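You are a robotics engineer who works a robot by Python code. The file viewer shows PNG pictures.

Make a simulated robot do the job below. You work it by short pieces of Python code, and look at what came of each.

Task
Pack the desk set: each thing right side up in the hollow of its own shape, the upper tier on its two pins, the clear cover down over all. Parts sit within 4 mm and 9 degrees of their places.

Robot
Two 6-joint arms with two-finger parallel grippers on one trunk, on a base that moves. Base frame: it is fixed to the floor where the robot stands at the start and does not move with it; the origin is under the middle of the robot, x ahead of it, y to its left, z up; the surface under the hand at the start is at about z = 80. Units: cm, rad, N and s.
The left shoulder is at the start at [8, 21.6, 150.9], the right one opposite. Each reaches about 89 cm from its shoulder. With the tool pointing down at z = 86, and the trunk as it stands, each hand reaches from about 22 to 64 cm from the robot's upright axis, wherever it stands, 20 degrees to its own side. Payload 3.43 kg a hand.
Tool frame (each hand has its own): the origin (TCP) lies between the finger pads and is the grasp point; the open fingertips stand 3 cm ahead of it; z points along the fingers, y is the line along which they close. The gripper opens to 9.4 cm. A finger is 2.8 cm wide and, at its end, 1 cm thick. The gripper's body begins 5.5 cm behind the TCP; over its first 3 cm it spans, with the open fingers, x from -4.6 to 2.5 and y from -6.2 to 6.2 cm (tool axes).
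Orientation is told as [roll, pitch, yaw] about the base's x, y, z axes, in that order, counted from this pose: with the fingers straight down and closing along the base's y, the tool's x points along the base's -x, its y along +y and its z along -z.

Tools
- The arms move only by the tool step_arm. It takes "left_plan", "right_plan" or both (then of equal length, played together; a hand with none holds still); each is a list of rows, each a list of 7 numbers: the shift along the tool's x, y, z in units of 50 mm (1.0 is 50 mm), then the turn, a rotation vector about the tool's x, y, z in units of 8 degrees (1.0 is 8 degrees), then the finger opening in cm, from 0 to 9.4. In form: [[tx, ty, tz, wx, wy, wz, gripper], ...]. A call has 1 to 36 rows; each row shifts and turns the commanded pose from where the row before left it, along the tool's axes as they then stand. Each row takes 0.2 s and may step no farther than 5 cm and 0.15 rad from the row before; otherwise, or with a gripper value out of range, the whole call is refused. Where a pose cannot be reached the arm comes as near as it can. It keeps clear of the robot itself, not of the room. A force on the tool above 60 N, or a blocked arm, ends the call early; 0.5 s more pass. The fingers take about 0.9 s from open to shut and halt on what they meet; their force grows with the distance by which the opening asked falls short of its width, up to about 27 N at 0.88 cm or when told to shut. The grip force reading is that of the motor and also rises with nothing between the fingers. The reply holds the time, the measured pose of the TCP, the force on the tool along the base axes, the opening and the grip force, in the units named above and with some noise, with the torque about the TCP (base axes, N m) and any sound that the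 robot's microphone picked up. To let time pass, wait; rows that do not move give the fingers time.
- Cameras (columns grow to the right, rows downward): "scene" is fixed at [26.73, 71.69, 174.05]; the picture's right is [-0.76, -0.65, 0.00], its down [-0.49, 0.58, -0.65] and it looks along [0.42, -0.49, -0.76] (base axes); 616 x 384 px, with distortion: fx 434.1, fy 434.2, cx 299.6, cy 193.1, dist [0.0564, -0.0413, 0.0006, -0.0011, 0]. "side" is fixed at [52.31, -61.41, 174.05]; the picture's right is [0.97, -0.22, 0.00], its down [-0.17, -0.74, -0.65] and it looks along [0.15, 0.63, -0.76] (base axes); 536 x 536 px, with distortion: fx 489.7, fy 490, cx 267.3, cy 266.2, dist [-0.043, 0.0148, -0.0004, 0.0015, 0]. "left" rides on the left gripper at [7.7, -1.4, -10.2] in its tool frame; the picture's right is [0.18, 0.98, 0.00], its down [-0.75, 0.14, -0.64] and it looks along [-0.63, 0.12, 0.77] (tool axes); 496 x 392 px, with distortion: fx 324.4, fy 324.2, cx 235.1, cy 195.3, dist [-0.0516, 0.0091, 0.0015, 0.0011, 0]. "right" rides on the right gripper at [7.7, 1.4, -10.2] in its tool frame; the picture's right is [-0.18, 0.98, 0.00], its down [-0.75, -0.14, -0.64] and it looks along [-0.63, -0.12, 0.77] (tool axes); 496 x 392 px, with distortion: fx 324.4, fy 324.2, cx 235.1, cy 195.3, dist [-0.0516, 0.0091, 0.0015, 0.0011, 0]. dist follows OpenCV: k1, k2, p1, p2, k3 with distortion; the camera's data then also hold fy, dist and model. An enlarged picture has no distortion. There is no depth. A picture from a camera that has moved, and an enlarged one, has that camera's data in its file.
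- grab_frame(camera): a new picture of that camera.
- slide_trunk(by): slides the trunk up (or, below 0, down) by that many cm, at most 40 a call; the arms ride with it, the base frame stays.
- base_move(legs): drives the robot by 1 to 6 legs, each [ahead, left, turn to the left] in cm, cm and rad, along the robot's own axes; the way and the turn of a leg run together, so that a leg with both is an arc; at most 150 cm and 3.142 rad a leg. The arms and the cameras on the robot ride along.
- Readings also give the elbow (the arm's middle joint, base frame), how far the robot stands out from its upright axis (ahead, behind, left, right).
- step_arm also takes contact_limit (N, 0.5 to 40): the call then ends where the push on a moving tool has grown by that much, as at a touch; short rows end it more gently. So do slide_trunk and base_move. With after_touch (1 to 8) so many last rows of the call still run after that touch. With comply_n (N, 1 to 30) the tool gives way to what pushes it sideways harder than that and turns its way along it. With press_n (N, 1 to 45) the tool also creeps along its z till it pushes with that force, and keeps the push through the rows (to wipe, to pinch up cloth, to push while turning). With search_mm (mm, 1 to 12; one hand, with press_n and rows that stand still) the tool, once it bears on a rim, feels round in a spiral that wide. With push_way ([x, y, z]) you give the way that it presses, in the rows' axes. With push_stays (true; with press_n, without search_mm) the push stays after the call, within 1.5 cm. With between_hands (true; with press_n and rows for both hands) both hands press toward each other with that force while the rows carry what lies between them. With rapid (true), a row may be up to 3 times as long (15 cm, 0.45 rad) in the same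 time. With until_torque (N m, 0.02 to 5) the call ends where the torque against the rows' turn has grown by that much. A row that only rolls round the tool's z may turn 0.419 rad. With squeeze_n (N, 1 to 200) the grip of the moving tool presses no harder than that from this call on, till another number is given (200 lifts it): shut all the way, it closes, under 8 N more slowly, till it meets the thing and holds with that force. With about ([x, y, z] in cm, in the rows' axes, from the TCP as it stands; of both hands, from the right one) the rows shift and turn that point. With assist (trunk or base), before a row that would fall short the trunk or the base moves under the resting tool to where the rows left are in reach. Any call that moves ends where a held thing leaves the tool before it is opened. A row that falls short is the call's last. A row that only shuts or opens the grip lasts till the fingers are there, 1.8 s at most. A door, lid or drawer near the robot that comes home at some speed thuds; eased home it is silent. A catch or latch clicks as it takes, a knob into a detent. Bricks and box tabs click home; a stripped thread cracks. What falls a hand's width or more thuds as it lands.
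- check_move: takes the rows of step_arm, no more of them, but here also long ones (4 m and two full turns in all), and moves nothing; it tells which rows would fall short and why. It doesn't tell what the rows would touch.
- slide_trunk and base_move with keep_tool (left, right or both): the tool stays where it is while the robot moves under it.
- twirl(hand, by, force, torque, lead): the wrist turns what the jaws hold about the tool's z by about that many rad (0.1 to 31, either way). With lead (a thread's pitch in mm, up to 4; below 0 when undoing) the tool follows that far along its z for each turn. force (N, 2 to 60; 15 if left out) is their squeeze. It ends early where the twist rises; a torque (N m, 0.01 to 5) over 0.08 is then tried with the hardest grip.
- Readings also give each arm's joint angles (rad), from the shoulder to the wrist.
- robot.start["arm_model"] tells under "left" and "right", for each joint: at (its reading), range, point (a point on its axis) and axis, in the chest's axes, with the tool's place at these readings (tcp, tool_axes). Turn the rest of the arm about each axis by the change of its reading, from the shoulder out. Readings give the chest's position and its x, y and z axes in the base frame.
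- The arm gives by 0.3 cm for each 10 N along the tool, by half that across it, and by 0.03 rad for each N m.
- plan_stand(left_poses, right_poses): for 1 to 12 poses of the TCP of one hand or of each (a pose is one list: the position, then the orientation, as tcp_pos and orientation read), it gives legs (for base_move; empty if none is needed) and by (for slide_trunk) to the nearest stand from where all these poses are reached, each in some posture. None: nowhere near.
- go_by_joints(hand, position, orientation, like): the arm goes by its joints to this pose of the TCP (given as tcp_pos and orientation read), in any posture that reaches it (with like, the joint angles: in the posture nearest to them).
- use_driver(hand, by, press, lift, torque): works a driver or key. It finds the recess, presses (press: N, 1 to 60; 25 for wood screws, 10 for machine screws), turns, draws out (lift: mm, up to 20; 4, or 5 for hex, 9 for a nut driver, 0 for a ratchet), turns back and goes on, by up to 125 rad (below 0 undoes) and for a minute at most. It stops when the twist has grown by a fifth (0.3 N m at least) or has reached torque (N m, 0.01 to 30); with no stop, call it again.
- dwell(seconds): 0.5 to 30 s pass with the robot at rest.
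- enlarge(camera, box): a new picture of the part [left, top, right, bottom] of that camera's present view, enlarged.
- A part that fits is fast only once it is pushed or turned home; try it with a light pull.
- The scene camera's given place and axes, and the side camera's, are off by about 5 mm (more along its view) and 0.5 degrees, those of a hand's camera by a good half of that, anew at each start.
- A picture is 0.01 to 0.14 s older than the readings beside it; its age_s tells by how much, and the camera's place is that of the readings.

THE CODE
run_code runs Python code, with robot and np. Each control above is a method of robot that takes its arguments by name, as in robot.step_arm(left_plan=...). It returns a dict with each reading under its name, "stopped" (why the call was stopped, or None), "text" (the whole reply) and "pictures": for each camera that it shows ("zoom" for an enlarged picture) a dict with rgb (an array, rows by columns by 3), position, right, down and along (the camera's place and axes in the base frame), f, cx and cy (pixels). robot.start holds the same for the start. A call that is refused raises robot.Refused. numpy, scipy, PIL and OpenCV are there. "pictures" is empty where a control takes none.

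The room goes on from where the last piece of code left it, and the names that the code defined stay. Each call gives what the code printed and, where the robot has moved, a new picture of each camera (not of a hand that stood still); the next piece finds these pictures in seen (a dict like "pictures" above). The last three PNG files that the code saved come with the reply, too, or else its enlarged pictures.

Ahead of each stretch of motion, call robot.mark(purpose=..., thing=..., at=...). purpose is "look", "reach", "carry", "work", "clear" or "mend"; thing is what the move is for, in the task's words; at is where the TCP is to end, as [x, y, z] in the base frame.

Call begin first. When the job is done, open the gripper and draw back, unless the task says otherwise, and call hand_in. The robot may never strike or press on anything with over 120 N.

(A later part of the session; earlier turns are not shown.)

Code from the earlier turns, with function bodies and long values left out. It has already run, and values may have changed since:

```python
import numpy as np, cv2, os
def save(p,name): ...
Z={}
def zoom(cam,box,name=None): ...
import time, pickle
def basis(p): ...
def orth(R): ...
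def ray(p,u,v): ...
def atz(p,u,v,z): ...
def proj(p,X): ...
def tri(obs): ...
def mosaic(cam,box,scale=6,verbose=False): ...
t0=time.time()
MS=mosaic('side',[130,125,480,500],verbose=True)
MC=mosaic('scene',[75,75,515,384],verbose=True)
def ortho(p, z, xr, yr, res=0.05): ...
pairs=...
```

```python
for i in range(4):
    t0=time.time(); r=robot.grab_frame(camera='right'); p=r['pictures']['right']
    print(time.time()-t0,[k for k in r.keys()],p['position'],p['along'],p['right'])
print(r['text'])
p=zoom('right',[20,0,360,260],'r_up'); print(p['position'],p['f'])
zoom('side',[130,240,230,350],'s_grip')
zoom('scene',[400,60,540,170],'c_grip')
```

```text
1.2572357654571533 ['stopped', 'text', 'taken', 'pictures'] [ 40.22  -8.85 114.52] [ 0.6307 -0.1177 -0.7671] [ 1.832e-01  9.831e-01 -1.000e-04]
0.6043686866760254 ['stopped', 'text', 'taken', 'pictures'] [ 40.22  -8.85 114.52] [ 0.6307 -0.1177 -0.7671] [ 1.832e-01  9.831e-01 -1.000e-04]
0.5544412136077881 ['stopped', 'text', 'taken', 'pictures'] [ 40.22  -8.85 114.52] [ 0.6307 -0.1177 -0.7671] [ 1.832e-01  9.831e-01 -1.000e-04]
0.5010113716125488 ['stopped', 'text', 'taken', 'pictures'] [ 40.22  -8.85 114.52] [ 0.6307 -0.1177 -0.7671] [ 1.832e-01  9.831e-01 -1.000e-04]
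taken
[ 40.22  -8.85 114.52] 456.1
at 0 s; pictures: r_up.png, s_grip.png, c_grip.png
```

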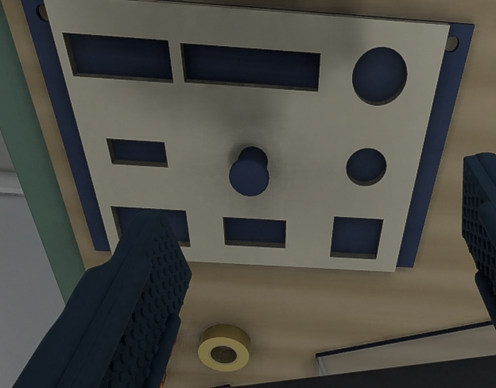

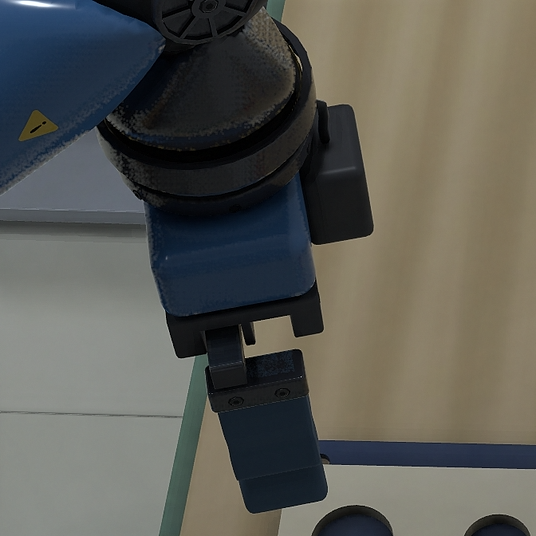

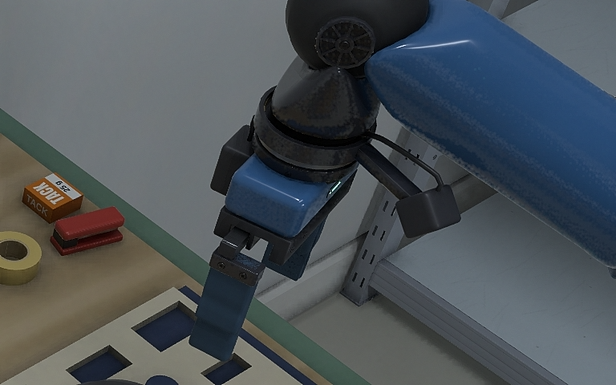

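```python
src=r'''
import numpy as np, cv2
from scipy.spatial.transform import Rotation as Rot
from scipy.optimize import least_squares
from scipy.ndimage import map_coordinates, gaussian_filter1d
P={}
def rz(a): c,s=np.cos(a),np.sin(a); return np.array([[c,-s,0],[s,c,0],[0,0,1.]])
def rv(v): return cv2.Rodrigues(np.asarray(v,float))[0]
def camof(v,P):
    """corrected camera of a view"""
    R=v['R0']; o=v['o0']
    for key in (v['cam'],v.get('own')):
        if key is not None and key in P:
            d=P[key]; o=o+R.T@d[:3]; R=rv(d[3:6])@R
    return R,o
def pj(v,X,P,cam=None):
    R,o=cam if cam is not None else camof(v,P)
    c=(np.asarray(X,float)-o)@R.T
    return np.stack([v['f']*c[...,0]/c[...,2]+v['cx'],v['f']*c[...,1]/c[...,2]+v['cy']],-1)
def mkview(p,cam,own=None,sig=0.5,blur=1.0):
    R=np.array([p['right'],p['down'],p['along']],float); U,_,Vt=np.linalg.svd(R)
    rgb=p['rgb']; f,cx,cy=p['f'],p['cx'],p['cy']
    if p.get('dist') is not None:
        K=np.array([[f,0,cx],[0,p.get('fy',f),cy],[0,0,1]]); K2=np.array([[f,0,cx],[0,f,cy],[0,0,1]])
        rgb=cv2.undistort(rgb,K,np.array(p['dist']),None,K2)
    return dict(cam=cam,own=own,R0=U@Vt,o0=np.array(p['position'],float),f=f,cx=cx,cy=cy,rgb=rgb,sig=sig,blur=blur,meas={})
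def aspic(v,P):
    R,o=camof(v,P); return dict(position=o,right=R[0],down=R[1],along=R[2],f=v['f'],cx=v['cx'],cy=v['cy'],rgb=v['rgb'])
def seg(a,b,n,m=0.12):
    t=np.linspace(m,1-m,n)[:,None]; a=np.array(a,float); b=np.array(b,float)
    return a+(b-a)*t, np.tile((b-a)/np.linalg.norm(b-a),(n,1))
def cat(L): return np.vstack([l[0] for l in L]),np.vstack([l[1] for l in L])
def rect(cx,cy,z,lx,ly,n=10,m=0.12):
    c=[(cx-lx/2,cy-ly/2,z),(cx+lx/2,cy-ly/2,z),(cx+lx/2,cy+ly/2,z),(cx-lx/2,cy+ly/2,z)]
    return cat([seg(c[i],c[(i+1)%4],n,m) for i in range(4)])
def circ(cx,cy,z,d,n=40):
    a=np.arange(n)*2*np.pi/n
    return np.stack([cx+d/2*np.cos(a),cy+d/2*np.sin(a),z+0*a],1),np.stack([-np.sin(a),np.cos(a),0*a],1)
def outn(T): return np.stack([T[:,1],-T[:,0],0*T[:,0]],1)
def detect(v,X,T,P,w,pol=0,thr=6,vis=None):
    """search along image normals. returns idx, points, normals"""
    cam=camof(v,P); u=pj(v,X,P,cam); t=pj(v,X+0.01*T,P,cam)-u
    t/=np.linalg.norm(t,axis=1,keepdims=True)+1e-12
    n=np.stack([-t[:,1],t[:,0]],1)
    H,W=v['rgb'].shape[:2]
    if 'fl' not in v: v['fl']=v['rgb'].astype(np.float32)
    pad=4*v['blur']; s=np.arange(-w-pad,w+pad+.01,0.5)
    ok=(u[:,0]>w+pad+3)&(u[:,0]<W-w-pad-4)&(u[:,1]>w+pad+3)&(u[:,1]<H-w-pad-4)&(((X-cam[1])@cam[0][2])>1)
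    if vis is not None: ok&=vis
    if v.get('mask') is not None:
        ui=np.clip(np.round(u).astype(int),0,[W-1,H-1]); ok&=~v['mask'][ui[:,1],ui[:,0]]
    idx=np.where(ok)[0]
    if len(idx)==0: return idx,np.zeros((0,2)),np.zeros((0,2))
    prof=0
    for k in (-2,-1,0,1,2):
        q=(u[idx,None,:]+s[None,:,None]*n[idx,None,:]+k*t[idx,None,:]).astype(np.float32)
        prof=prof+cv2.remap(v['fl'],q[...,0],q[...,1],cv2.INTER_LINEAR)/5
    g=gaussian_filter1d(prof,2*v['blur'],axis=1,order=1,mode='nearest')*2*v['blur']*2.5
    mag=np.linalg.norm(g,axis=2)/np.sqrt(3)
    if pol: mag=mag*(np.sign(g.sum(2))==pol)
    inside=np.abs(s)<=w
    loc=np.zeros_like(mag,bool); loc[:,1:-1]=(mag[:,1:-1]>=mag[:,:-2])&(mag[:,1:-1]>=mag[:,2:])
    sc=mag*loc*inside*np.exp(-0.5*(s/(0.8*w))**2)
    j=np.clip(sc.argmax(1),1,len(s)-2); r=np.arange(len(idx))
    good=(sc[r,j]>0)&(mag[r,j]>thr)
    a,b,c=mag[r,j-1],mag[r,j],mag[r,j+1]
    off=np.clip(0.5*(a-c)/np.minimum(a-2*b+c,-1e-9),-1,1)*0.5
    m=u[idx]+(s[j]+off)[:,None]*n[idx]
    return idx[good],m[good],n[idx][good]
FEAT={}   # name -> function(P,view,campos) -> X,T,vis ; with .deps
def measure(v,names,w,thr=6):
    for nm in names:
        f=FEAT[nm]; X,T,vis=f(P,v,camof(v,P)[1])
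        v['meas'][nm]=detect(v,X,T,P,w,f.pol,thr,vis)
PRI={}    # key -> (mean,sigma)
def solve(views,free,names=None,extra=None,iters=8,verbose=False,c=1.5):
    """Gauss-Newton with Cauchy weights. free: {key: indices or None}"""
    ix={};n=0
    for k,ii in free.items():
        ii=list(range(len(P[k]))) if ii is None else list(ii); ix[k]=(ii,n); n+=len(ii)
    blocks=[(v,nm) for v in views for nm in v['meas'] if (names is None or nm in names) and len(v['meas'][nm][0])]
    def res(v,nm):
        i,m,nn=v['meas'][nm]; cam=camof(v,P); X=FEAT[nm](P,v,cam[1])[0][i]
        return ((pj(v,X,P,cam)-m)*nn).sum(1)/v['sig']
    for it in range(iters):
        A=np.eye(n)*1e-6;b=np.zeros(n);allr=[]
        def add(fn,keys,robust):
            r=fn(); cols=[];J=[]
            for k in keys:
                if k not in ix: continue
                for q,i in enumerate(ix[k][0]):
                    old=P[k][i]; P[k][i]=old+1e-5; J.append((fn()-r)/1e-5); P[k][i]=old; cols.append(ix[k][1]+q)
            if robust: allr.append(r)
            if not cols: return
            J=np.array(J).T; w=1/(1+(r/c)**2) if robust else np.ones(len(r))
            if robust: w=w*min(1,12/len(r))
            A[np.ix_(cols,cols)]+=J.T@(J*w[:,None]); b[cols]-=J.T@(w*r)
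        for v,nm in blocks:
            add(lambda:res(v,nm),list(dict.fromkeys(FEAT[nm].deps+[v['cam'],v.get('own')])),True)
        for k in ix:
            if k in PRI: add(lambda:(P[k]-PRI[k][0])/PRI[k][1],[k],False)
        for fn,keys in (extra or []): add(fn,keys,False)
        d=np.linalg.solve(A,b)
        for k,(ii,o) in ix.items(): P[k][ii]+=d[o:o+len(ii)]
        if np.abs(d).max()<1e-4: break
    r=np.concatenate(allr) if allr else np.zeros(1)
    C=np.linalg.inv(A); sd={k:np.sqrt(np.diag(C))[o:o+len(ii)] for k,(ii,o) in ix.items()}
    if verbose: print('n',len(r),'median |r|',np.median(np.abs(r)).round(2),'frac>3',(np.abs(r)>3).mean().round(3),'it',it)
    return sd
def overlay(v,names,box=None,scale=1,pad=40,meas=True,bright=1.4):
    cam=camof(v,P); U=[]
    for nm in names:
        X,T,vis=FEAT[nm](P,v,cam[1]); u=pj(v,X,P,cam); U.append(u if vis is None else u[vis])
    U=np.vstack(U); H,W=v['rgb'].shape[:2]
    if box is None: box=[max(0,int(U[:,0].min()-pad)),max(0,int(U[:,1].min()-pad)),min(W,int(U[:,0].max()+pad)),min(H,int(U[:,1].max()+pad))]
    im=np.clip(v['rgb'][box[1]:box[3],box[0]:box[2]].astype(np.float32)*bright,0,255).astype(np.uint8)
    if scale<0: scale=-scale/max(im.shape[:2])
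    im=cv2.resize(im,None,fx=scale,fy=scale,interpolation=cv2.INTER_CUBIC)
    def dot(u,col):
        q=((u-box[:2]+.5)*scale-.5)*16
        if np.abs(q).max()<1e6: cv2.circle(im,(int(q[0]),int(q[1])),18,col,-1,cv2.LINE_AA,4)
    if meas:
        for nm in names:
            if nm in v['meas']:
                for u in v['meas'][nm][1]: dot(u,(0,255,0))
    for u in U: dot(u,(255,0,0))
    return im
def sheet(ims,cols):
    h=max(i.shape[0] for i in ims);w=max(i.shape[1] for i in ims);rows=-(-len(ims)//cols)
    o=np.zeros((rows*h,cols*w,3),np.uint8)
    for k,i in enumerate(ims): o[k//cols*h:k//cols*h+i.shape[0],k%cols*w:k%cols*w+i.shape[1]]=i
    return o
'''
open('fit.py','w').write(src); exec(src)
MR=mosaic('right',[20,0,360,260],scale=3,verbose=True)
VS=mkview(MS,'side',sig=0.6,blur=1.2); VC=mkview(MC,'scene',sig=0.6,blur=1.2); VR=mkview(MR,'right',sig=0.6,blur=1.2)
for k in ('side','scene'):
    P[k]=np.zeros(6); PRI[k]=(np.zeros(6),np.array([.35,.35,.6,.006,.006,.006]))
for k in ('left','right'):
    P[k]=np.zeros(6); PRI[k]=(np.zeros(6),np.array([.2,.2,.3,.0035,.0035,.0035]))
# first relative calibration by picked points
pts=[[(Z['s_base'],'side',a),(Z['c_base'],'scene',b)] for a,b in pairs]
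pts+=[[(Z['s_r'],'side',(337,80)),(Z['c_r'],'scene',(13,231))]]
pts+=[[(Z['s_r2'],'side',a),(Z['c_r2'],'scene',b)] for a,b in [((246,363),(383,222)),((367,367),(338,185)),((377,492),(386,162)),((252,486),(431,197)),((377,159),(236,220)),((447,136),(199,206)),((518,272),(242,159)),((447,297),(278,173))]]
pts+=[[(Z['s_up'],'side',a),(Z['c_up'],'scene',b),(Z['r_up'],'right',c)] for a,b,c in [((445,74),(109,218),(376,259)),((444,137),(153,193),(330,256)),((429,201),(202,175),(286,247)),((428,290),(255,145),(224,244)),((468,47),(76,218),(394,271))]]
pts+=[[(Z['s_up'],'side',a),(Z['r_up'],'right',c)] for a,c in [((153,164),(320,54)),((195,164),(317,92)),((132,318),(180,42)),((177,318),(185,83)),((109,457),(62,32)),((161,458),(74,75))]]
def cp(p,cam): return aspic(mkview(p,cam),P)
vv=[[(mkview(p,c),np.array(u,float)) for p,c,u in o] for o in pts]
X0=np.array([tri([(p,*u) for p,c,u in o])[0] for o in pts])
def fun(x):
    for i,k in enumerate(('side','scene','right')): P[k]=x[6*i:6*i+6].copy()
    X=x[18:].reshape(-1,3); r=[(P[k]-PRI[k][0])/PRI[k][1] for k in ('side','scene','right')]
    for Xi,o in zip(X,vv):
        for v,u in o: r.append((pj(v,Xi,P)-u)/1.0)
    return np.concatenate(r)
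s=least_squares(fun,np.r_[np.zeros(18),X0.ravel()],loss='soft_l1'); r=fun(s.x)
np.set_printoptions(precision=3,suppress=True,linewidth=160)
print(s.x[:18].reshape(3,6)); print(np.abs(r[18:]).max(),r[18:].std()); print(s.x[18:].reshape(-1,3))
```

```text
9 1029 785 935.9
[[-0.122  0.157 -0.033  0.003  0.001  0.   ]
 [-0.099 -0.159 -0.006 -0.004 -0.003  0.001]
 [ 0.036 -0.009 -0.005  0.    -0.002  0.001]]
1.778986729174079 0.37060036175558875
[[ 74.568  46.912  82.373]
 [ 79.023  46.086  82.264]
 [ 77.621  39.079  82.366]
 [ 73.222  39.989  82.396]
 [ 78.783  36.307  82.424]
 [ 83.65   35.381  82.293]
 [ 82.683  30.549  82.352]
 [ 77.78   31.504  82.394]
 [ 76.504  55.975  88.932]
 [ 71.555  30.677  88.899]
 [115.992  50.138  80.783]
 [ 73.253 -31.774  82.481]
 [ 76.971 -32.793  82.59 ]
 [ 75.944 -36.532  82.548]
 [ 72.212 -35.488  82.539]
 [ 79.733 -26.245  82.562]
 [ 82.307 -25.98   82.476]
 [ 82.782 -30.998  82.691]
 [ 80.243 -31.265  82.723]
 [ 64.236  -7.864  82.126]
 [ 63.267 -11.777  82.077]
 [ 61.616 -15.388  82.076]
 [ 60.417 -20.397  82.021]
 [ 65.921  -6.414  82.118]
 [ 47.273  -9.845  82.184]
 [ 49.52  -10.441  82.308]
 [ 45.052 -18.462  82.093]
 [ 47.38  -19.023  82.192]
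 [ 43.135 -25.479  82.231]
 [ 45.619 -26.078  82.152]]
at 0 s; pictures: 100_zoom.png, 101_zoom.png, 102_zoom.png
```

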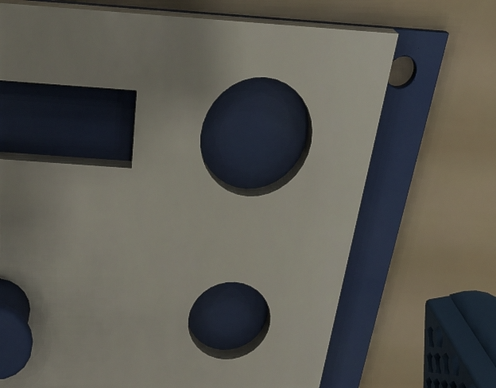

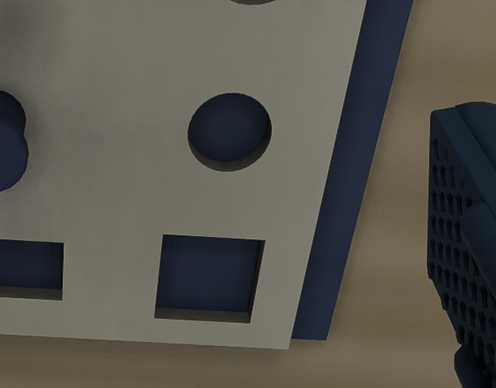

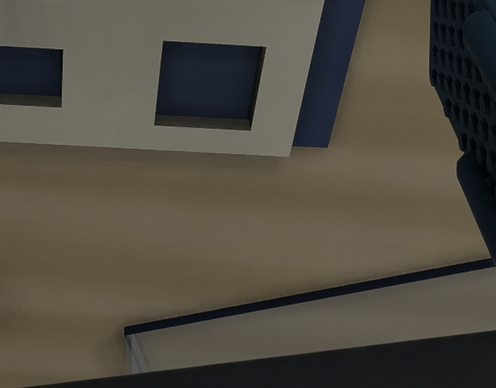

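```python
src2=r'''
def world(pose,X,T=None):
    R=rz(pose[2])
    if len(pose)>4: R=rv([pose[4],pose[5],0])@R
    Xw=X@R.T+np.array([pose[0],pose[1],pose[3]])
    return Xw if T is None else (Xw,T@R.T)
def local(pose,X):
    R=rz(pose[2])
    if len(pose)>4: R=rv([pose[4],pose[5],0])@R
    return (np.asarray(X,float)-np.array([pose[0],pose[1],pose[3]]))@R
def reg(name,deps,pol=0):
    def d(fn): fn.deps=deps; fn.pol=pol; FEAT[name]=fn; return fn
    return d
def posekey(v,k): return v.get('poses',{}).get(k,k)
def facing(X,T,c): return ((c-X)*outn(T)).sum(1)>0.15*np.linalg.norm(c-X,axis=1)
def hollow_feat(B,h):
    key='h_'+h
    def shape(P,z):
        q=P[key]; return circ(q[0],q[1],z,q[2]) if len(q)==3 else rect(q[0],q[1],z,q[2],q[3])
    @reg(key,[B,key],pol=-1)
    def f(P,v,c):
        X,T=shape(P,0); X,T=world(P[B],X,T); return X,T*PS,None
    @reg(key+'_fl',[B,key,B+'dim'])
    def g(P,v,c):
        X,T=shape(P,-P[B+'dim'][4]); X,T=world(P[B],X,T)
        n=outn(T); d=(c-X)/np.linalg.norm(c-X,axis=1)[:,None]
        # visible through the opening
        Y=local(P[B],X+d*(P[B+'dim'][4]/d[:,2:3])); q=P[key]
        ins=(np.hypot(Y[:,0]-q[0],Y[:,1]-q[1])<q[2]/2-.15) if len(q)==3 else ((abs(Y[:,0]-q[0])<q[2]/2-.1)&(abs(Y[:,1]-q[1])<q[3]/2-.1))
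        return X,T,ins&((d*n).sum(1)<-0.3)
PS=-1
def board_feat(B):
    @reg(B+'_foam',[B,B+'dim'])
    def f(P,v,c):
        D=P[B+'dim']; X,T=world(P[B],*rect(0,0,0,D[0],D[1],30,0.03)); return X,T,None
    @reg(B+'_plate',[B,B+'dim'])
    def g(P,v,c):
        D=P[B+'dim']; X,T=world(P[B],*rect(0,0,-D[4],D[2],D[3],30,0.03))
        d=(c-X)/np.linalg.norm(c-X,axis=1)[:,None]; Y=local(P[B],X+d*(D[4]/d[:,2:3]))
        return X,T,((abs(Y[:,0])>D[0]/2+.15)|(abs(Y[:,1])>D[1]/2+.15))&((abs(local(P[B],X)[:,0])>D[0]/2+.15)|(abs(local(P[B],X)[:,1])>D[1]/2+.15))
    @reg(B+'_bot',[B,B+'dim'])
    def g(P,v,c):
        D=P[B+'dim']; X,T=world(P[B],*rect(0,0,-D[4]-D[5],D[2],D[3],30,0.03)); return X,T,facing(X,T,c)
'''
exec(src2)
sb=cp(Z['s_base'],'side'); su=cp(Z['s_up'],'side')
def init_board(B,pic,z,foam,plate,rects,circs):
    c=np.array([atz(pic,*u,z) for u in foam])  # far-left, far-right, near-right, near-left
    ctr=c.mean(0); a=(c[1]-c[0]+c[2]-c[3])/2; b=(c[0]-c[3]+c[1]-c[2])/2
    P[B]=np.array([ctr[0],ctr[1],np.arctan2(b[1],b[0])-np.pi/2,z,0,0])
    pl=np.array([local(P[B],atz(pic,*u,z-1.1)) for u in plate]); print(pl)
    P[B+'dim']=np.array([np.linalg.norm(a),np.linalg.norm(b),2*abs(pl[:,0]).mean(),2*abs(pl[:,1]).mean(),1.1,0.4])
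    board_feat(B)
    for h,us in rects.items():
        q=np.array([local(P[B],atz(pic,*u,z)) for u in us]); m=q.mean(0)
        P['h_'+h]=np.array([m[0],m[1],2*abs(q[:,0]-m[0]).mean(),2*abs(q[:,1]-m[1]).mean()]); hollow_feat(B,h)
    for h,us in circs.items():
        q=np.array([local(P[B],atz(pic,*u,z)) for u in us]); 
        P['h_'+h]=np.array([q[:2,0].mean(),q[2:,1].mean(),abs(q[0,0]-q[1,0])]); hollow_feat(B,h)
    return list(rects)+list(circs)
HT=init_board('T',sb,82.35,[(69,123),(430,117),(489,482),(77,489)],[(56,128),(442,123),(62,514)],
 dict(clips=[(338,163),(398,162),(404,213),(343,214)],pad=[(102,250),(186,249),(191,336),(105,337)],notes=[(225,367),(321,366),(328,431),(229,433)],stamp=[(374,376),(420,376),(426,417),(379,418)]),
 dict(ptape=[(111,192),(171,192),(141,173),(141,211)],ytape=[(208,190),(305,190),(256,159),(256,220)],fluid=[(240,290),(291,290),(265,273),(265,307)],pins=[(342,288),(429,288),(385,260),(385,317)],ink=[(119,402),(189,402),(154,376),(154,428)]))
HU=init_board('U',su,82.13,[(133,41),(468,47),(459,478),(67,470)],[(468,29),(64,512),(458,521)],
 dict(tack=[(373,73),(445,74),(444,137),(371,136)],staples=[(378,200),(429,201),(428,290),(374,289)],flags=[(363,343),(432,344),(429,460),(357,458)],eraser=[(253,357),(292,357),(286,438),(246,437)],hl=[(153,164),(195,164),(177,318),(132,318)],stapler=[(127,332),(176,333),(161,458),(109,457)]),
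 dict(glue=[(151,100),(215,100),(184,72),(182,128)],rings=[(269,103),(323,103),(296,79),(296,126)]))
FT=['T_foam','T_plate','T_bot']+['h_'+h for h in HT]+['h_'+h+'_fl' for h in HT]
FU=['U_foam','U_plate','U_bot']+['h_'+h for h in HU]+['h_'+h+'_fl' for h in HU]
for k in P: print(k,P[k])
measure(VS,FT+FU,6); measure(VC,FT,6); measure(VR,FU,6)
save(overlay(VS,FT,scale=2),'a.png'); save(overlay(VC,FT,scale=1.3),'b.png'); save(overlay(VR,FU,scale=1.2),'c.png')
```

```text
[[-11.038  15.803  -1.1  ]
 [ 11.151  15.564  -1.1  ]
 [-11.015 -15.279  -1.1  ]]
[[  9.684  14.284  -1.1  ]
 [ -9.738 -14.044  -1.1  ]
 [  9.665 -14.026  -1.1  ]]
side [-0.122  0.157 -0.033  0.003  0.001  0.   ]
scene [-0.099 -0.159 -0.006 -0.004 -0.003  0.001]
left [0. 0. 0. 0. 0. 0.]
right [ 0.036 -0.009 -0.005  0.    -0.002  0.001]
T [82.34  41.744 -0.195 82.35   0.     0.   ]
Tdim [20.517 29.463 22.136 31.098  1.1    0.4  ]
h_clips [6.356 8.436 3.356 4.463]
h_pad [-6.36   0.042  4.524  7.033]
h_notes [ 0.022 -8.448  4.995  4.897]
h_stamp [ 6.382 -8.48   2.384  3.108]
h_ptape [-6.374  8.481  3.316]
h_ytape [0.02  8.516 5.365]
h_fluid [0.01  0.035 2.716]
h_pins [ 6.414 -0.03   4.636]
h_ink [-6.214 -8.467  3.578]
U [ 53.462 -16.009  -0.249  82.13    0.      0.   ]
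Udim [19.383 24.696 19.391 28.236  1.1    0.4  ]
h_tack [6.396 8.506 4.096 4.045]
h_staples [6.394 0.004 2.811 5.132]
h_flags [ 6.377 -8.49   3.567  5.946]
h_eraser [-0.009 -8.463  2.002  4.155]
h_hl [-6.368  0.026  2.331  8.914]
h_stapler [-6.402 -8.453  2.565  6.465]
h_glue [-6.36   8.528  3.621]
h_rings [0.049 8.509 3.052]
at 0 s; pictures: a.png, b.png, c.png
```

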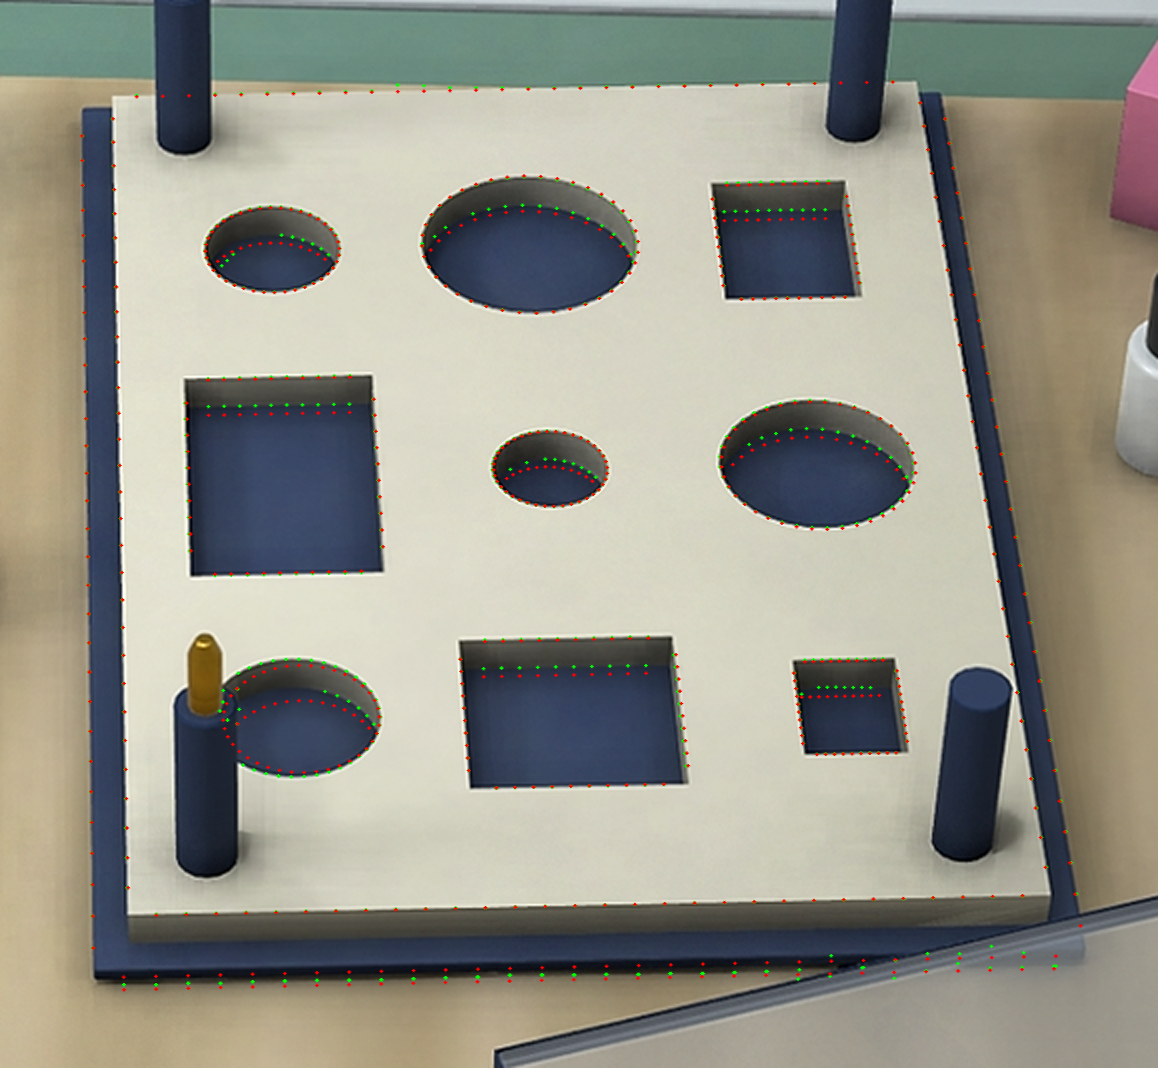

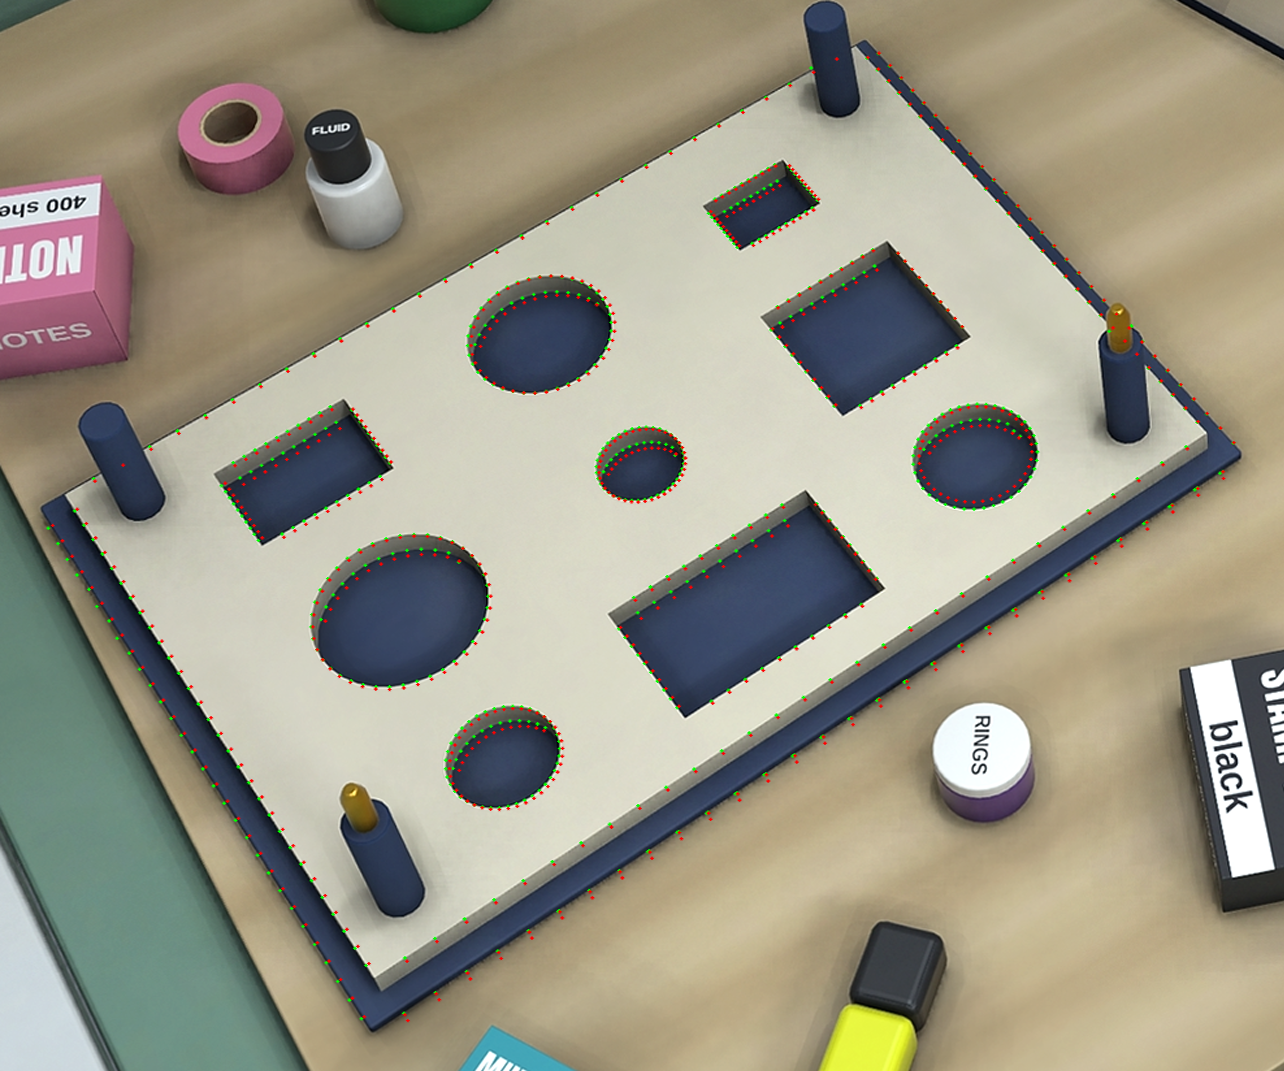

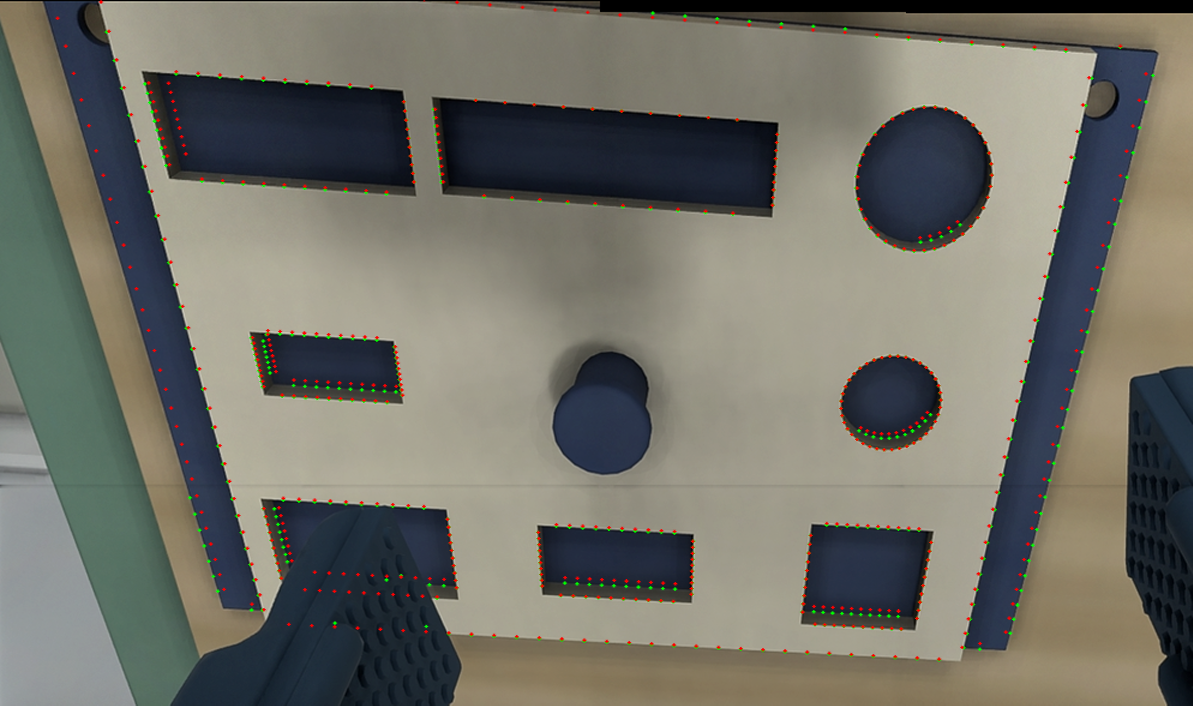

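```python
src3=r'''
def sil(pose,c,cx,cy,d,z0,z1,n=6):
    cl=local(pose,c)-np.array([cx,cy,0]); a=np.arctan2(cl[1],cl[0]); b=np.arccos(min(0.999,d/2/np.hypot(cl[0],cl[1])))
    return cat([seg((cx+d/2*np.cos(a+s*b),cy+d/2*np.sin(a+s*b),z0),(cx+d/2*np.cos(a+s*b),cy+d/2*np.sin(a+s*b),z1),n,0.2) for s in (1,-1)])
def box_feat(nm,o=None,d=None,bottom=True):
    o=o or 'o_'+nm; d=d or 'd_'+nm
    @reg(nm+'_top',[o,d])
    def f(P,v,c):
        D=P[d]; X,T=world(P[o],*rect(0,0,D[2],D[0],D[1],10)); return X,T,None
    @reg(nm+'_bot',[o,d])
    def f(P,v,c):
        D=P[d]; X,T=world(P[o],*rect(0,0,0,D[0],D[1],10)); return X,T,facing(X,T,c)
    @reg(nm+'_ver',[o,d])
    def f(P,v,c):
        D=P[d]; cl=local(P[o],c); L=[];vis=[]
        for sx in (1,-1):
            for sy in (1,-1):
                L.append(seg((sx*D[0]/2,sy*D[1]/2,0),(sx*D[0]/2,sy*D[1]/2,D[2]),5,0.2))
                vis+=[(sx*cl[0]>D[0]/2)!=(sy*cl[1]>D[1]/2)]*5
        X,T=world(P[o],*cat(L)); return X,T,np.array(vis)
    return [nm+'_top',nm+'_bot',nm+'_ver']
def cyl_feat(nm,kind):
    o='o_'+nm; d='d_'+nm   # dims: body d, total H, top d, body H
    @reg(nm+'_top',[o,d])
    def f(P,v,c):
        D=P[d]; X,T=world(P[o],*circ(0,0,D[1],D[2] if kind!='tape' else D[0]))
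        return X,T,(None if kind=='tape' else ((c-X)*outn(T)).sum(1)<0)
    @reg(nm+'_bot',[o,d])
    def f(P,v,c):
        D=P[d]; X,T=world(P[o],*circ(0,0,0,D[0])); return X,T,facing(X,T,c)
    @reg(nm+'_ver',[o,d])
    def f(P,v,c):
        D=P[d]; X,T=world(P[o],*sil(P[o],c,0,0,D[0],0,D[1] if kind=='tape' else D[3])); return X,T,None
    L=[nm+'_top',nm+'_bot',nm+'_ver']
    if kind=='tape':
        @reg(nm+'_in',[o,d])
        def f(P,v,c):
            D=P[d]; X,T=world(P[o],*circ(0,0,D[1],D[2])); return X,T,None
        L.append(nm+'_in')
    else:
        @reg(nm+'_cap',[o,d])
        def f(P,v,c):
            D=P[d]; X,T=world(P[o],*sil(P[o],c,0,0,D[2],D[3],D[1],4)); return X,T,None
        L.append(nm+'_cap')
    if kind=='jar':
        @reg(nm+'_lid',[o,d])
        def f(P,v,c):
            D=P[d]; X,T=world(P[o],*circ(0,0,D[3],D[2])); return X,T,facing(X,T,c)
        L.append(nm+'_lid')
    return L
'''
exec(src3)
P['Tdim'][4:]=[0.8,0.4]; P['Udim'][4:]=[0.8,0.4]; P['Udim'][3]=28.4; P['h_ink'][:]=[-6.4,-8.5,3.9]
P['zt']=np.array([81.0])
cons=[(lambda:np.array([(P['T'][3]-P['Tdim'][4]-P['Tdim'][5]-P['zt'][0])/.02,(P['U'][3]-P['Udim'][4]-P['Udim'][5]-P['zt'][0])/.02]),['T','U','Tdim','Udim','zt'])]
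mC=np.zeros(VC['rgb'].shape[:2],np.uint8)
# hide the left wrist and right finger in the scene mosaic
def tomos(pz,pts,V): 
    pts=np.array(pts,float); return ((pts-[pz['cx'],pz['cy']])/pz['f']*V['f']+[V['cx'],V['cy']]).astype(np.int32)
cv2.fillPoly(mC,[tomos(Z['c_up'],[(135,385),(138,260),(165,210),(230,178),(300,182),(350,215),(375,255),(440,290),(570,385),(570,600),(135,600)],VC)],1)
cv2.fillPoly(mC,[tomos(Z['c_up'],[(345,145),(380,0),(520,0),(490,80),(440,85),(405,172)],VC)],1)
VC['mask']=mC>0
free={k:None for k in ['side','scene','right','zt','Tdim','Udim']+['h_'+h for h in HT+HU]}; free['T']=[0,1,2,3]; free['U']=[0,1,2,3]
for w in (6,4,3):
    measure(VS,FT+FU,w); measure(VC,FT+FU,w+2); measure(VR,FU,w+1)
    sd=solve([VS,VC,VR],free,extra=cons,verbose=True)
for k in P: print(k,P[k],sd.get(k))
```

```text
n 2941 median |r| 0.19 frac>3 0.064 it 7
n 2888 median |r| 0.15 frac>3 0.028 it 7
n 2879 median |r| 0.15 frac>3 0.018 it 7
side [-0.165  0.176 -0.025  0.003 -0.001  0.002] [0.237 0.193 0.374 0.001 0.002 0.002]
scene [ 0.001 -0.01  -0.106 -0.007 -0.002  0.002] [0.262 0.21  0.424 0.001 0.002 0.002]
left [0. 0. 0. 0. 0. 0.] None
right [ 0.041  0.061  0.045  0.003 -0.001 -0.   ] [0.166 0.164 0.222 0.001 0.002 0.002]
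T [82.479 41.755 -0.194 82.482  0.     0.   ] [0.261 0.278 0.002 0.272]
Tdim [20.536 29.522 22.079 31.192  0.885  0.46 ] [0.091 0.13  0.097 0.137 0.007 0.015]
h_clips [6.381 8.47  3.361 4.554] [0.03  0.039 0.021 0.025]
h_pad [-6.382 -0.005  4.552  7.149] [0.029 0.011 0.024 0.035]
h_notes [-0.003 -8.473  4.953  4.955] [0.01  0.039 0.026 0.027]
h_stamp [ 6.382 -8.47   2.364  3.162] [0.03  0.038 0.018 0.022]
h_ptape [-6.381  8.466  3.343] [0.029 0.038 0.018]
h_ytape [0.003 8.467 5.337] [0.01  0.038 0.025]
h_fluid [ 0.001 -0.006  2.749] [0.009 0.01  0.016]
h_pins [ 6.38  -0.004  4.639] [0.029 0.01  0.023]
h_ink [-6.379 -8.483  3.94 ] [0.03  0.039 0.02 ]
U [ 53.622 -16.038  -0.251  82.276   0.      0.   ] [0.187 0.18  0.002 0.273]
Udim [19.352 24.735 19.357 28.315  0.783  0.402] [0.084 0.107 0.088 0.122 0.007 0.017]
h_tack [6.383 8.468 4.054 4.03 ] [0.029 0.037 0.021 0.021]
h_staples [6.384 0.006 2.762 5.163] [0.029 0.007 0.016 0.025]
h_flags [ 6.389 -8.474  3.557  5.965] [0.029 0.037 0.019 0.027]
h_eraser [ 0.004 -8.475  1.966  4.166] [0.008 0.037 0.013 0.02 ]
h_hl [-6.383  0.001  2.365  8.941] [0.028 0.008 0.015 0.04 ]
h_stapler [-6.38  -8.471  2.565  6.558] [0.029 0.037 0.014 0.03 ]
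h_glue [-6.381  8.475  3.644] [0.029 0.037 0.017]
h_rings [-0.003  8.482  3.054] [0.009 0.037 0.015]
zt [81.113] [0.277]
at 0 s; pictures: none, as the robot has not moved
```

```python
GRID={h:np.round(P['h_'+h][:2]/[6.38,8.47])*[6.4,8.5] for h in HT+HU}
for h in HT+HU:
    P['h_'+h][:2]=GRID[h]; free['h_'+h]=list(range(2,len(P['h_'+h])))
sd=solve([VS,VC,VR],free,extra=cons,verbose=True)
for k in ('side','scene','right','T','U','Tdim','Udim','zt'): print(k,P[k],sd.get(k))
zt=P['zt'][0]
pics={k:cp(Z[k],'side' if k[0]=='s' else 'scene') for k in Z if k[0] in 'sc'}
OF={}
def init_box(nm,pk,us,H):
    q=np.array([atz(pics[pk],*u,zt+H) for u in us]); m=q.mean(0)
    a=(q[1]-q[0]+q[2]-q[3])/2; b=(q[3]-q[0]+q[2]-q[1])/2
    if np.linalg.norm(a)<np.linalg.norm(b): a,b=b,a
    P['o_'+nm]=np.array([m[0],m[1],np.arctan(a[1]/a[0]),zt,0,0]); P['d_'+nm]=np.array([np.linalg.norm(a),np.linalg.norm(b),H])
    OF[nm]=box_feat(nm)
def H2(pk,u,pk2,u2):
    X,e=tri([(pics[pk],*u),(pics[pk2],*u2)]); assert e[0]<0.15,(e,pk,u); return X[2]-zt
init_box('clips','c_l',[(87,245),(154,281),(119,333),(51,295)],H2('s_l',(296,109),'c_l',(87,245)))
init_box('pad','c_l',[(446,58),(521,45),(545,152),(466,168)],H2('s_l',(236,414),'c_l',(446,58)))
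init_box('notes','c_r',[(74,268),(145,260),(141,313),(70,321)],H2('s_r',(179,44),'c_r',(74,268)))
init_box('flags','c_r',[(459,95),(520,123),(494,150),(435,122)],H2('s_r',(260,467),'c_r',(459,95)))
init_box('eraser','c_r',[(342,83),(390,62),(398,74),(350,95)],H2('s_r',(376,371),'c_r',(342,83)))
init_box('tack','s_r2',[(246,363),(367,367),(377,492),(252,486)],H2('s_r2',(246,363),'c_r2',(383,222)))
init_box('staples','s_r2',[(377,159),(447,136),(518,272),(447,297)],H2('s_r2',(377,159),'c_r2',(236,220)))
def init_cyl(nm,kind,pk,u,pk2,u2,d,dt,hb):
    X,e=tri([(pics[pk],*u),(pics[pk2],*u2)]); print(nm,X,e[0])
    P['o_'+nm]=np.array([X[0],X[1],0,zt,0,0]); P['d_'+nm]=np.array([d,X[2]-zt,dt,X[2]-zt-hb]); OF[nm]=cyl_feat(nm,kind)
init_cyl('rings','jar','s_l',(272,324),'c_l',(343,98),2.7,2.7,0.5)
init_cyl('pins','jar','s_r',(260,270),'c_r',(295,148),4.3,4.3,0.6)
init_cyl('glue','jar','s_r3',(345,370),'c_r2',(251,75),3.3,3.3,0.8)
init_cyl('ptape','tape','s_r',(181,176),'c_r',(205,235),3.0,1.6,0)
init_cyl('ytape','tape','s_r2',(167,151),'c_r2',(319,284),5.0,2.6,0)
init_cyl('fluid','bottle','s_r',(98,156),'c_r',(253,239),2.4,1.6,1.6)
init_cyl('ink','bottle','s_r3',(415,152),'c_r2',(130,80),3.6,2.0,1.4)
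for nm in OF:
    for w in (7,4,3):
        for v in (VS,VC): measure(v,OF[nm],w,thr=4)
        PRI['d_'+nm]=(P['d_'+nm].copy(),np.full(len(P['d_'+nm]),0.3))
        solve([VS,VC],{'o_'+nm:[0,1,2] if len(P['d_'+nm])==3 else [0,1],'d_'+nm:None},names=OF[nm])
    print(nm,P['o_'+nm],P['d_'+nm],P['h_'+nm][2:])
save(sheet([overlay(VS,OF[n],scale=-300,pad=15) for n in OF],5),'a.png')
save(sheet([overlay(VC,OF[n],scale=-300,pad=15) for n in OF],5),'b.png')
```

```text
n 2879 median |r| 0.16 frac>3 0.025 it 4
side [-0.108  0.229 -0.224  0.002 -0.001  0.002] [0.216 0.186 0.196 0.    0.001 0.002]
scene [-0.112  0.062 -0.381 -0.007 -0.002  0.002] [0.223 0.187 0.22  0.001 0.001 0.002]
right [ 0.016  0.044  0.052  0.003 -0.001 -0.   ] [0.163 0.16  0.22  0.001 0.002 0.002]
T [82.575 41.91  -0.194 82.354  0.     0.   ] [0.206 0.193 0.002 0.204]
U [ 53.639 -16.062  -0.251  82.153   0.      0.   ] [0.181 0.169 0.002 0.203]
Tdim [20.598 29.616 22.148 31.294  0.887  0.459] [0.018 0.019 0.016 0.02  0.005 0.014]
Udim [19.407 24.809 19.418 28.398  0.785  0.407] [0.012 0.012 0.026 0.01  0.006 0.016]
zt [80.985] [0.204]
rings [66.976 42.198 83.114] 0.03829891410763036
pins [104.243  32.595  83.772] 0.038543201611280525
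glue [ 85.741 -35.846  84.899] 0.009662696641826311
ptape [103.413  41.907  82.764] 0.0227672139484691
ytape [ 73.112 -24.567  82.848] 0.016125904647156887
fluid [97.94  40.955 85.857] 0.014493201238187299
ink [ 90.636 -29.909  85.546] 0.018890263773490838
clips [68.521 58.458  0.22  80.985  0.     0.   ] [4.391 3.194 2.718] [3.37  4.569]
pad [60.111 36.944 -0.657 80.985  0.     0.   ] [6.988 4.383 2.137] [4.565 7.172]
notes [102.669  50.09    0.899  80.985   0.      0.   ] [4.789 4.785 3.945] [4.965 4.973]
flags [96.574 21.122  0.128 80.985  0.     0.   ] [5.774 3.379 1.757] [3.569 5.981]
eraser [106.395  23.521   1.295  80.985   0.      0.   ] [4.031 1.429 1.731] [1.971 4.178]
tack [ 74.763 -34.27    1.304  80.985   0.      0.   ] [3.885 3.865 1.767] [4.065 4.047]
staples [ 81.48  -28.712  -1.459  80.985   0.      0.   ] [4.953 2.578 1.761] [2.77  5.177]
rings [66.974 42.234  0.    80.985  0.     0.   ] [2.846 2.122 2.838 1.611] [3.063]
pins [104.289  32.573   0.     80.985   0.      0.   ] [4.408 2.935 4.437 2.214] [4.653]
glue [ 85.764 -35.867   0.     80.985   0.      0.   ] [3.13  3.921 3.175 2.969] [3.655]
ptape [103.4    41.885   0.     80.985   0.      0.   ] [3.5   1.768 1.789 1.779] [3.354]
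ytape [ 73.093 -24.56    0.     80.985   0.      0.   ] [5.192 1.874 2.685 1.863] [5.355]
fluid [97.954 40.962  0.    80.985  0.     0.   ] [2.596 4.915 1.776 3.275] [2.758]
ink [ 90.691 -29.88    0.     80.985   0.      0.   ] [3.727 4.514 2.256 3.165] [3.952]
at 0 s; pictures: a.png, b.png
```

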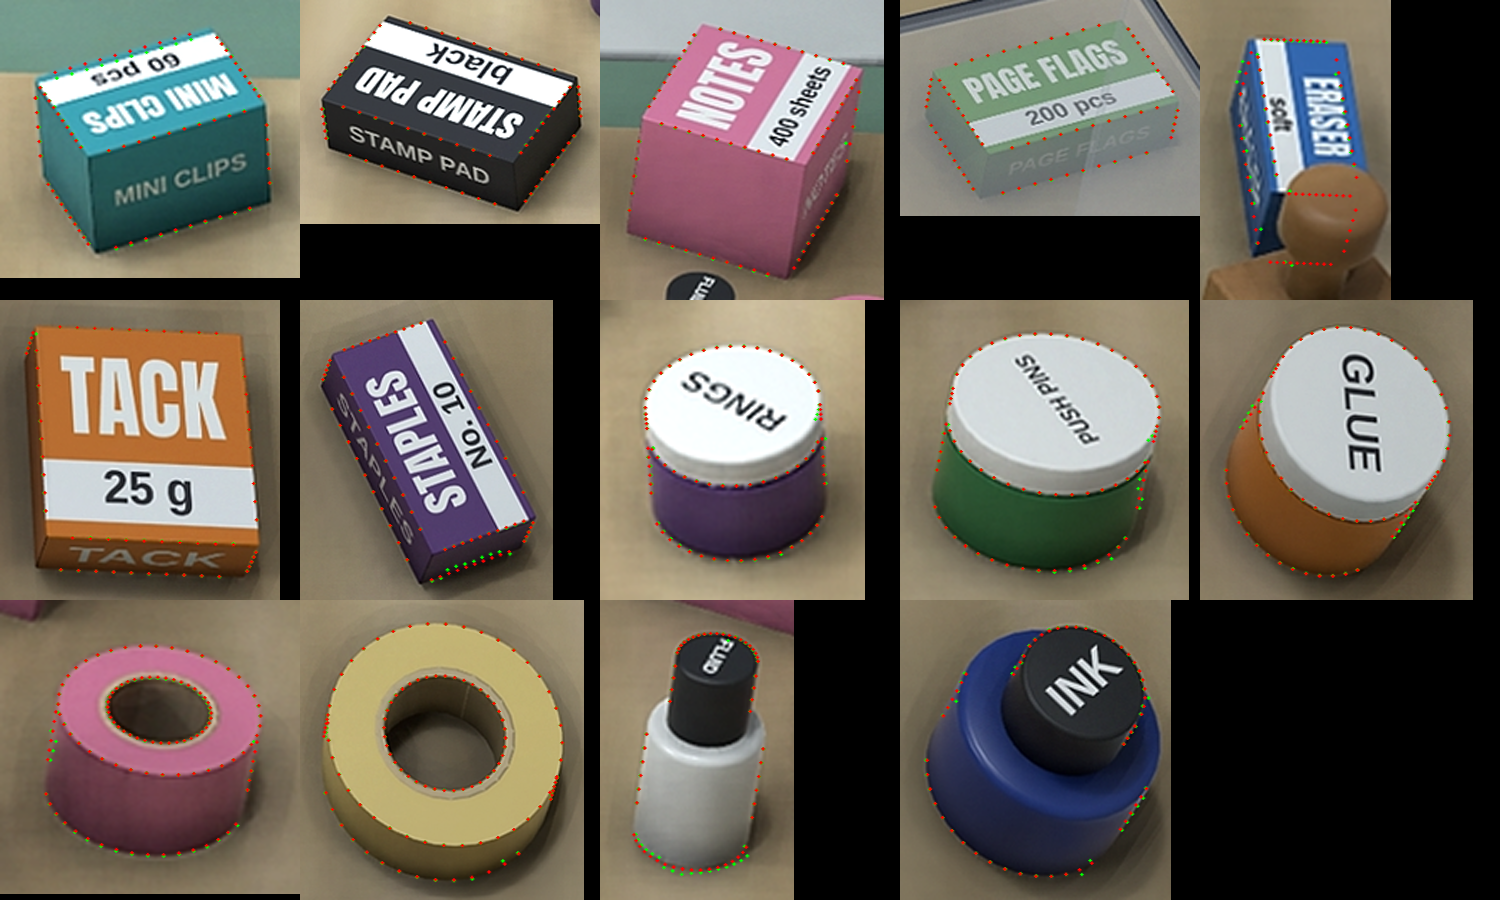

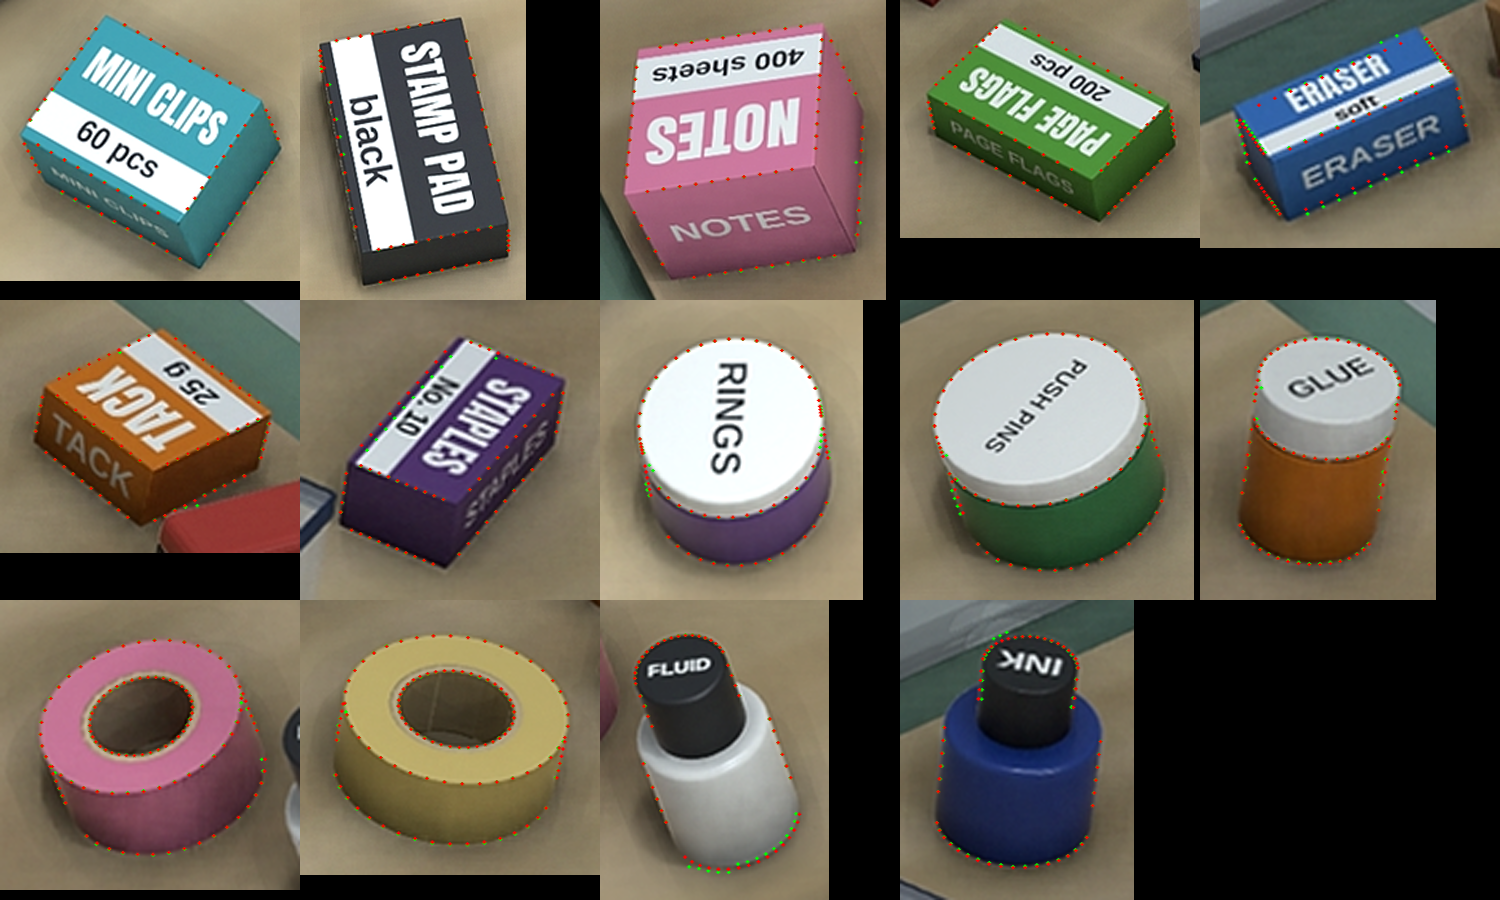

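```python
# swap the two round hollows' names
P['h_glue'],P['h_ptape']=P['h_ptape'],P['h_glue']
HT[HT.index('ptape')]='glue'; HU[HU.index('glue')]='ptape'
hollow_feat('T','glue'); hollow_feat('U','ptape')
FT=['T_foam','T_plate','T_bot']+['h_'+h for h in HT]+['h_'+h+'_fl' for h in HT]
FU=['U_foam','U_plate','U_bot']+['h_'+h for h in HU]+['h_'+h+'_fl' for h in HU]
measure(VS,FT+FU,3); measure(VC,FT+FU,4); measure(VR,FU,4)
def crop(v,X,half,out=500,bright=1.5):
    """crop round a world point; returns a picture dict (corrected camera)"""
    u=pj(v,X,P); d=np.linalg.norm(np.array(X)-camof(v,P)[1]); h=half*v['f']/d; s=out/(2*h)
    M=np.array([[s,0,out/2-s*u[0]],[0,s,out/2-s*u[1]]])
    im=cv2.warpAffine(v['rgb'],M,(out,out),flags=cv2.INTER_CUBIC)
    p=aspic(v,P); p.update(f=v['f']*s,cx=v['cx']*s+M[0,2],cy=v['cy']*s+M[1,2],rgb=np.clip(im*float(bright),0,255).astype(np.uint8)); return p
C={}
for nm,X,h in [('stamp',(105.5,18,82.5),3.5),('hl',(63,51.5,82),5.5),('stapler',(69.8,-31.5,82),4.5)]:
    C[nm+'S']=crop(VS,X,h); C[nm+'C']=crop(VC,X,h)
save(sheet([C[k]['rgb'] for k in ['stampS','hlS','staplerS','stampC','hlC','staplerC']],3),'a.png')
C['covS']=crop(VS,(88.5,0.5,86),25,1100); C['covC']=crop(VC,(88.5,0.5,86),25,1100)
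save(C['covS'],'b.png'); save(C['covC'],'c.png')
```

```text
at 0 s; pictures: a.png, b.png, c.png
```

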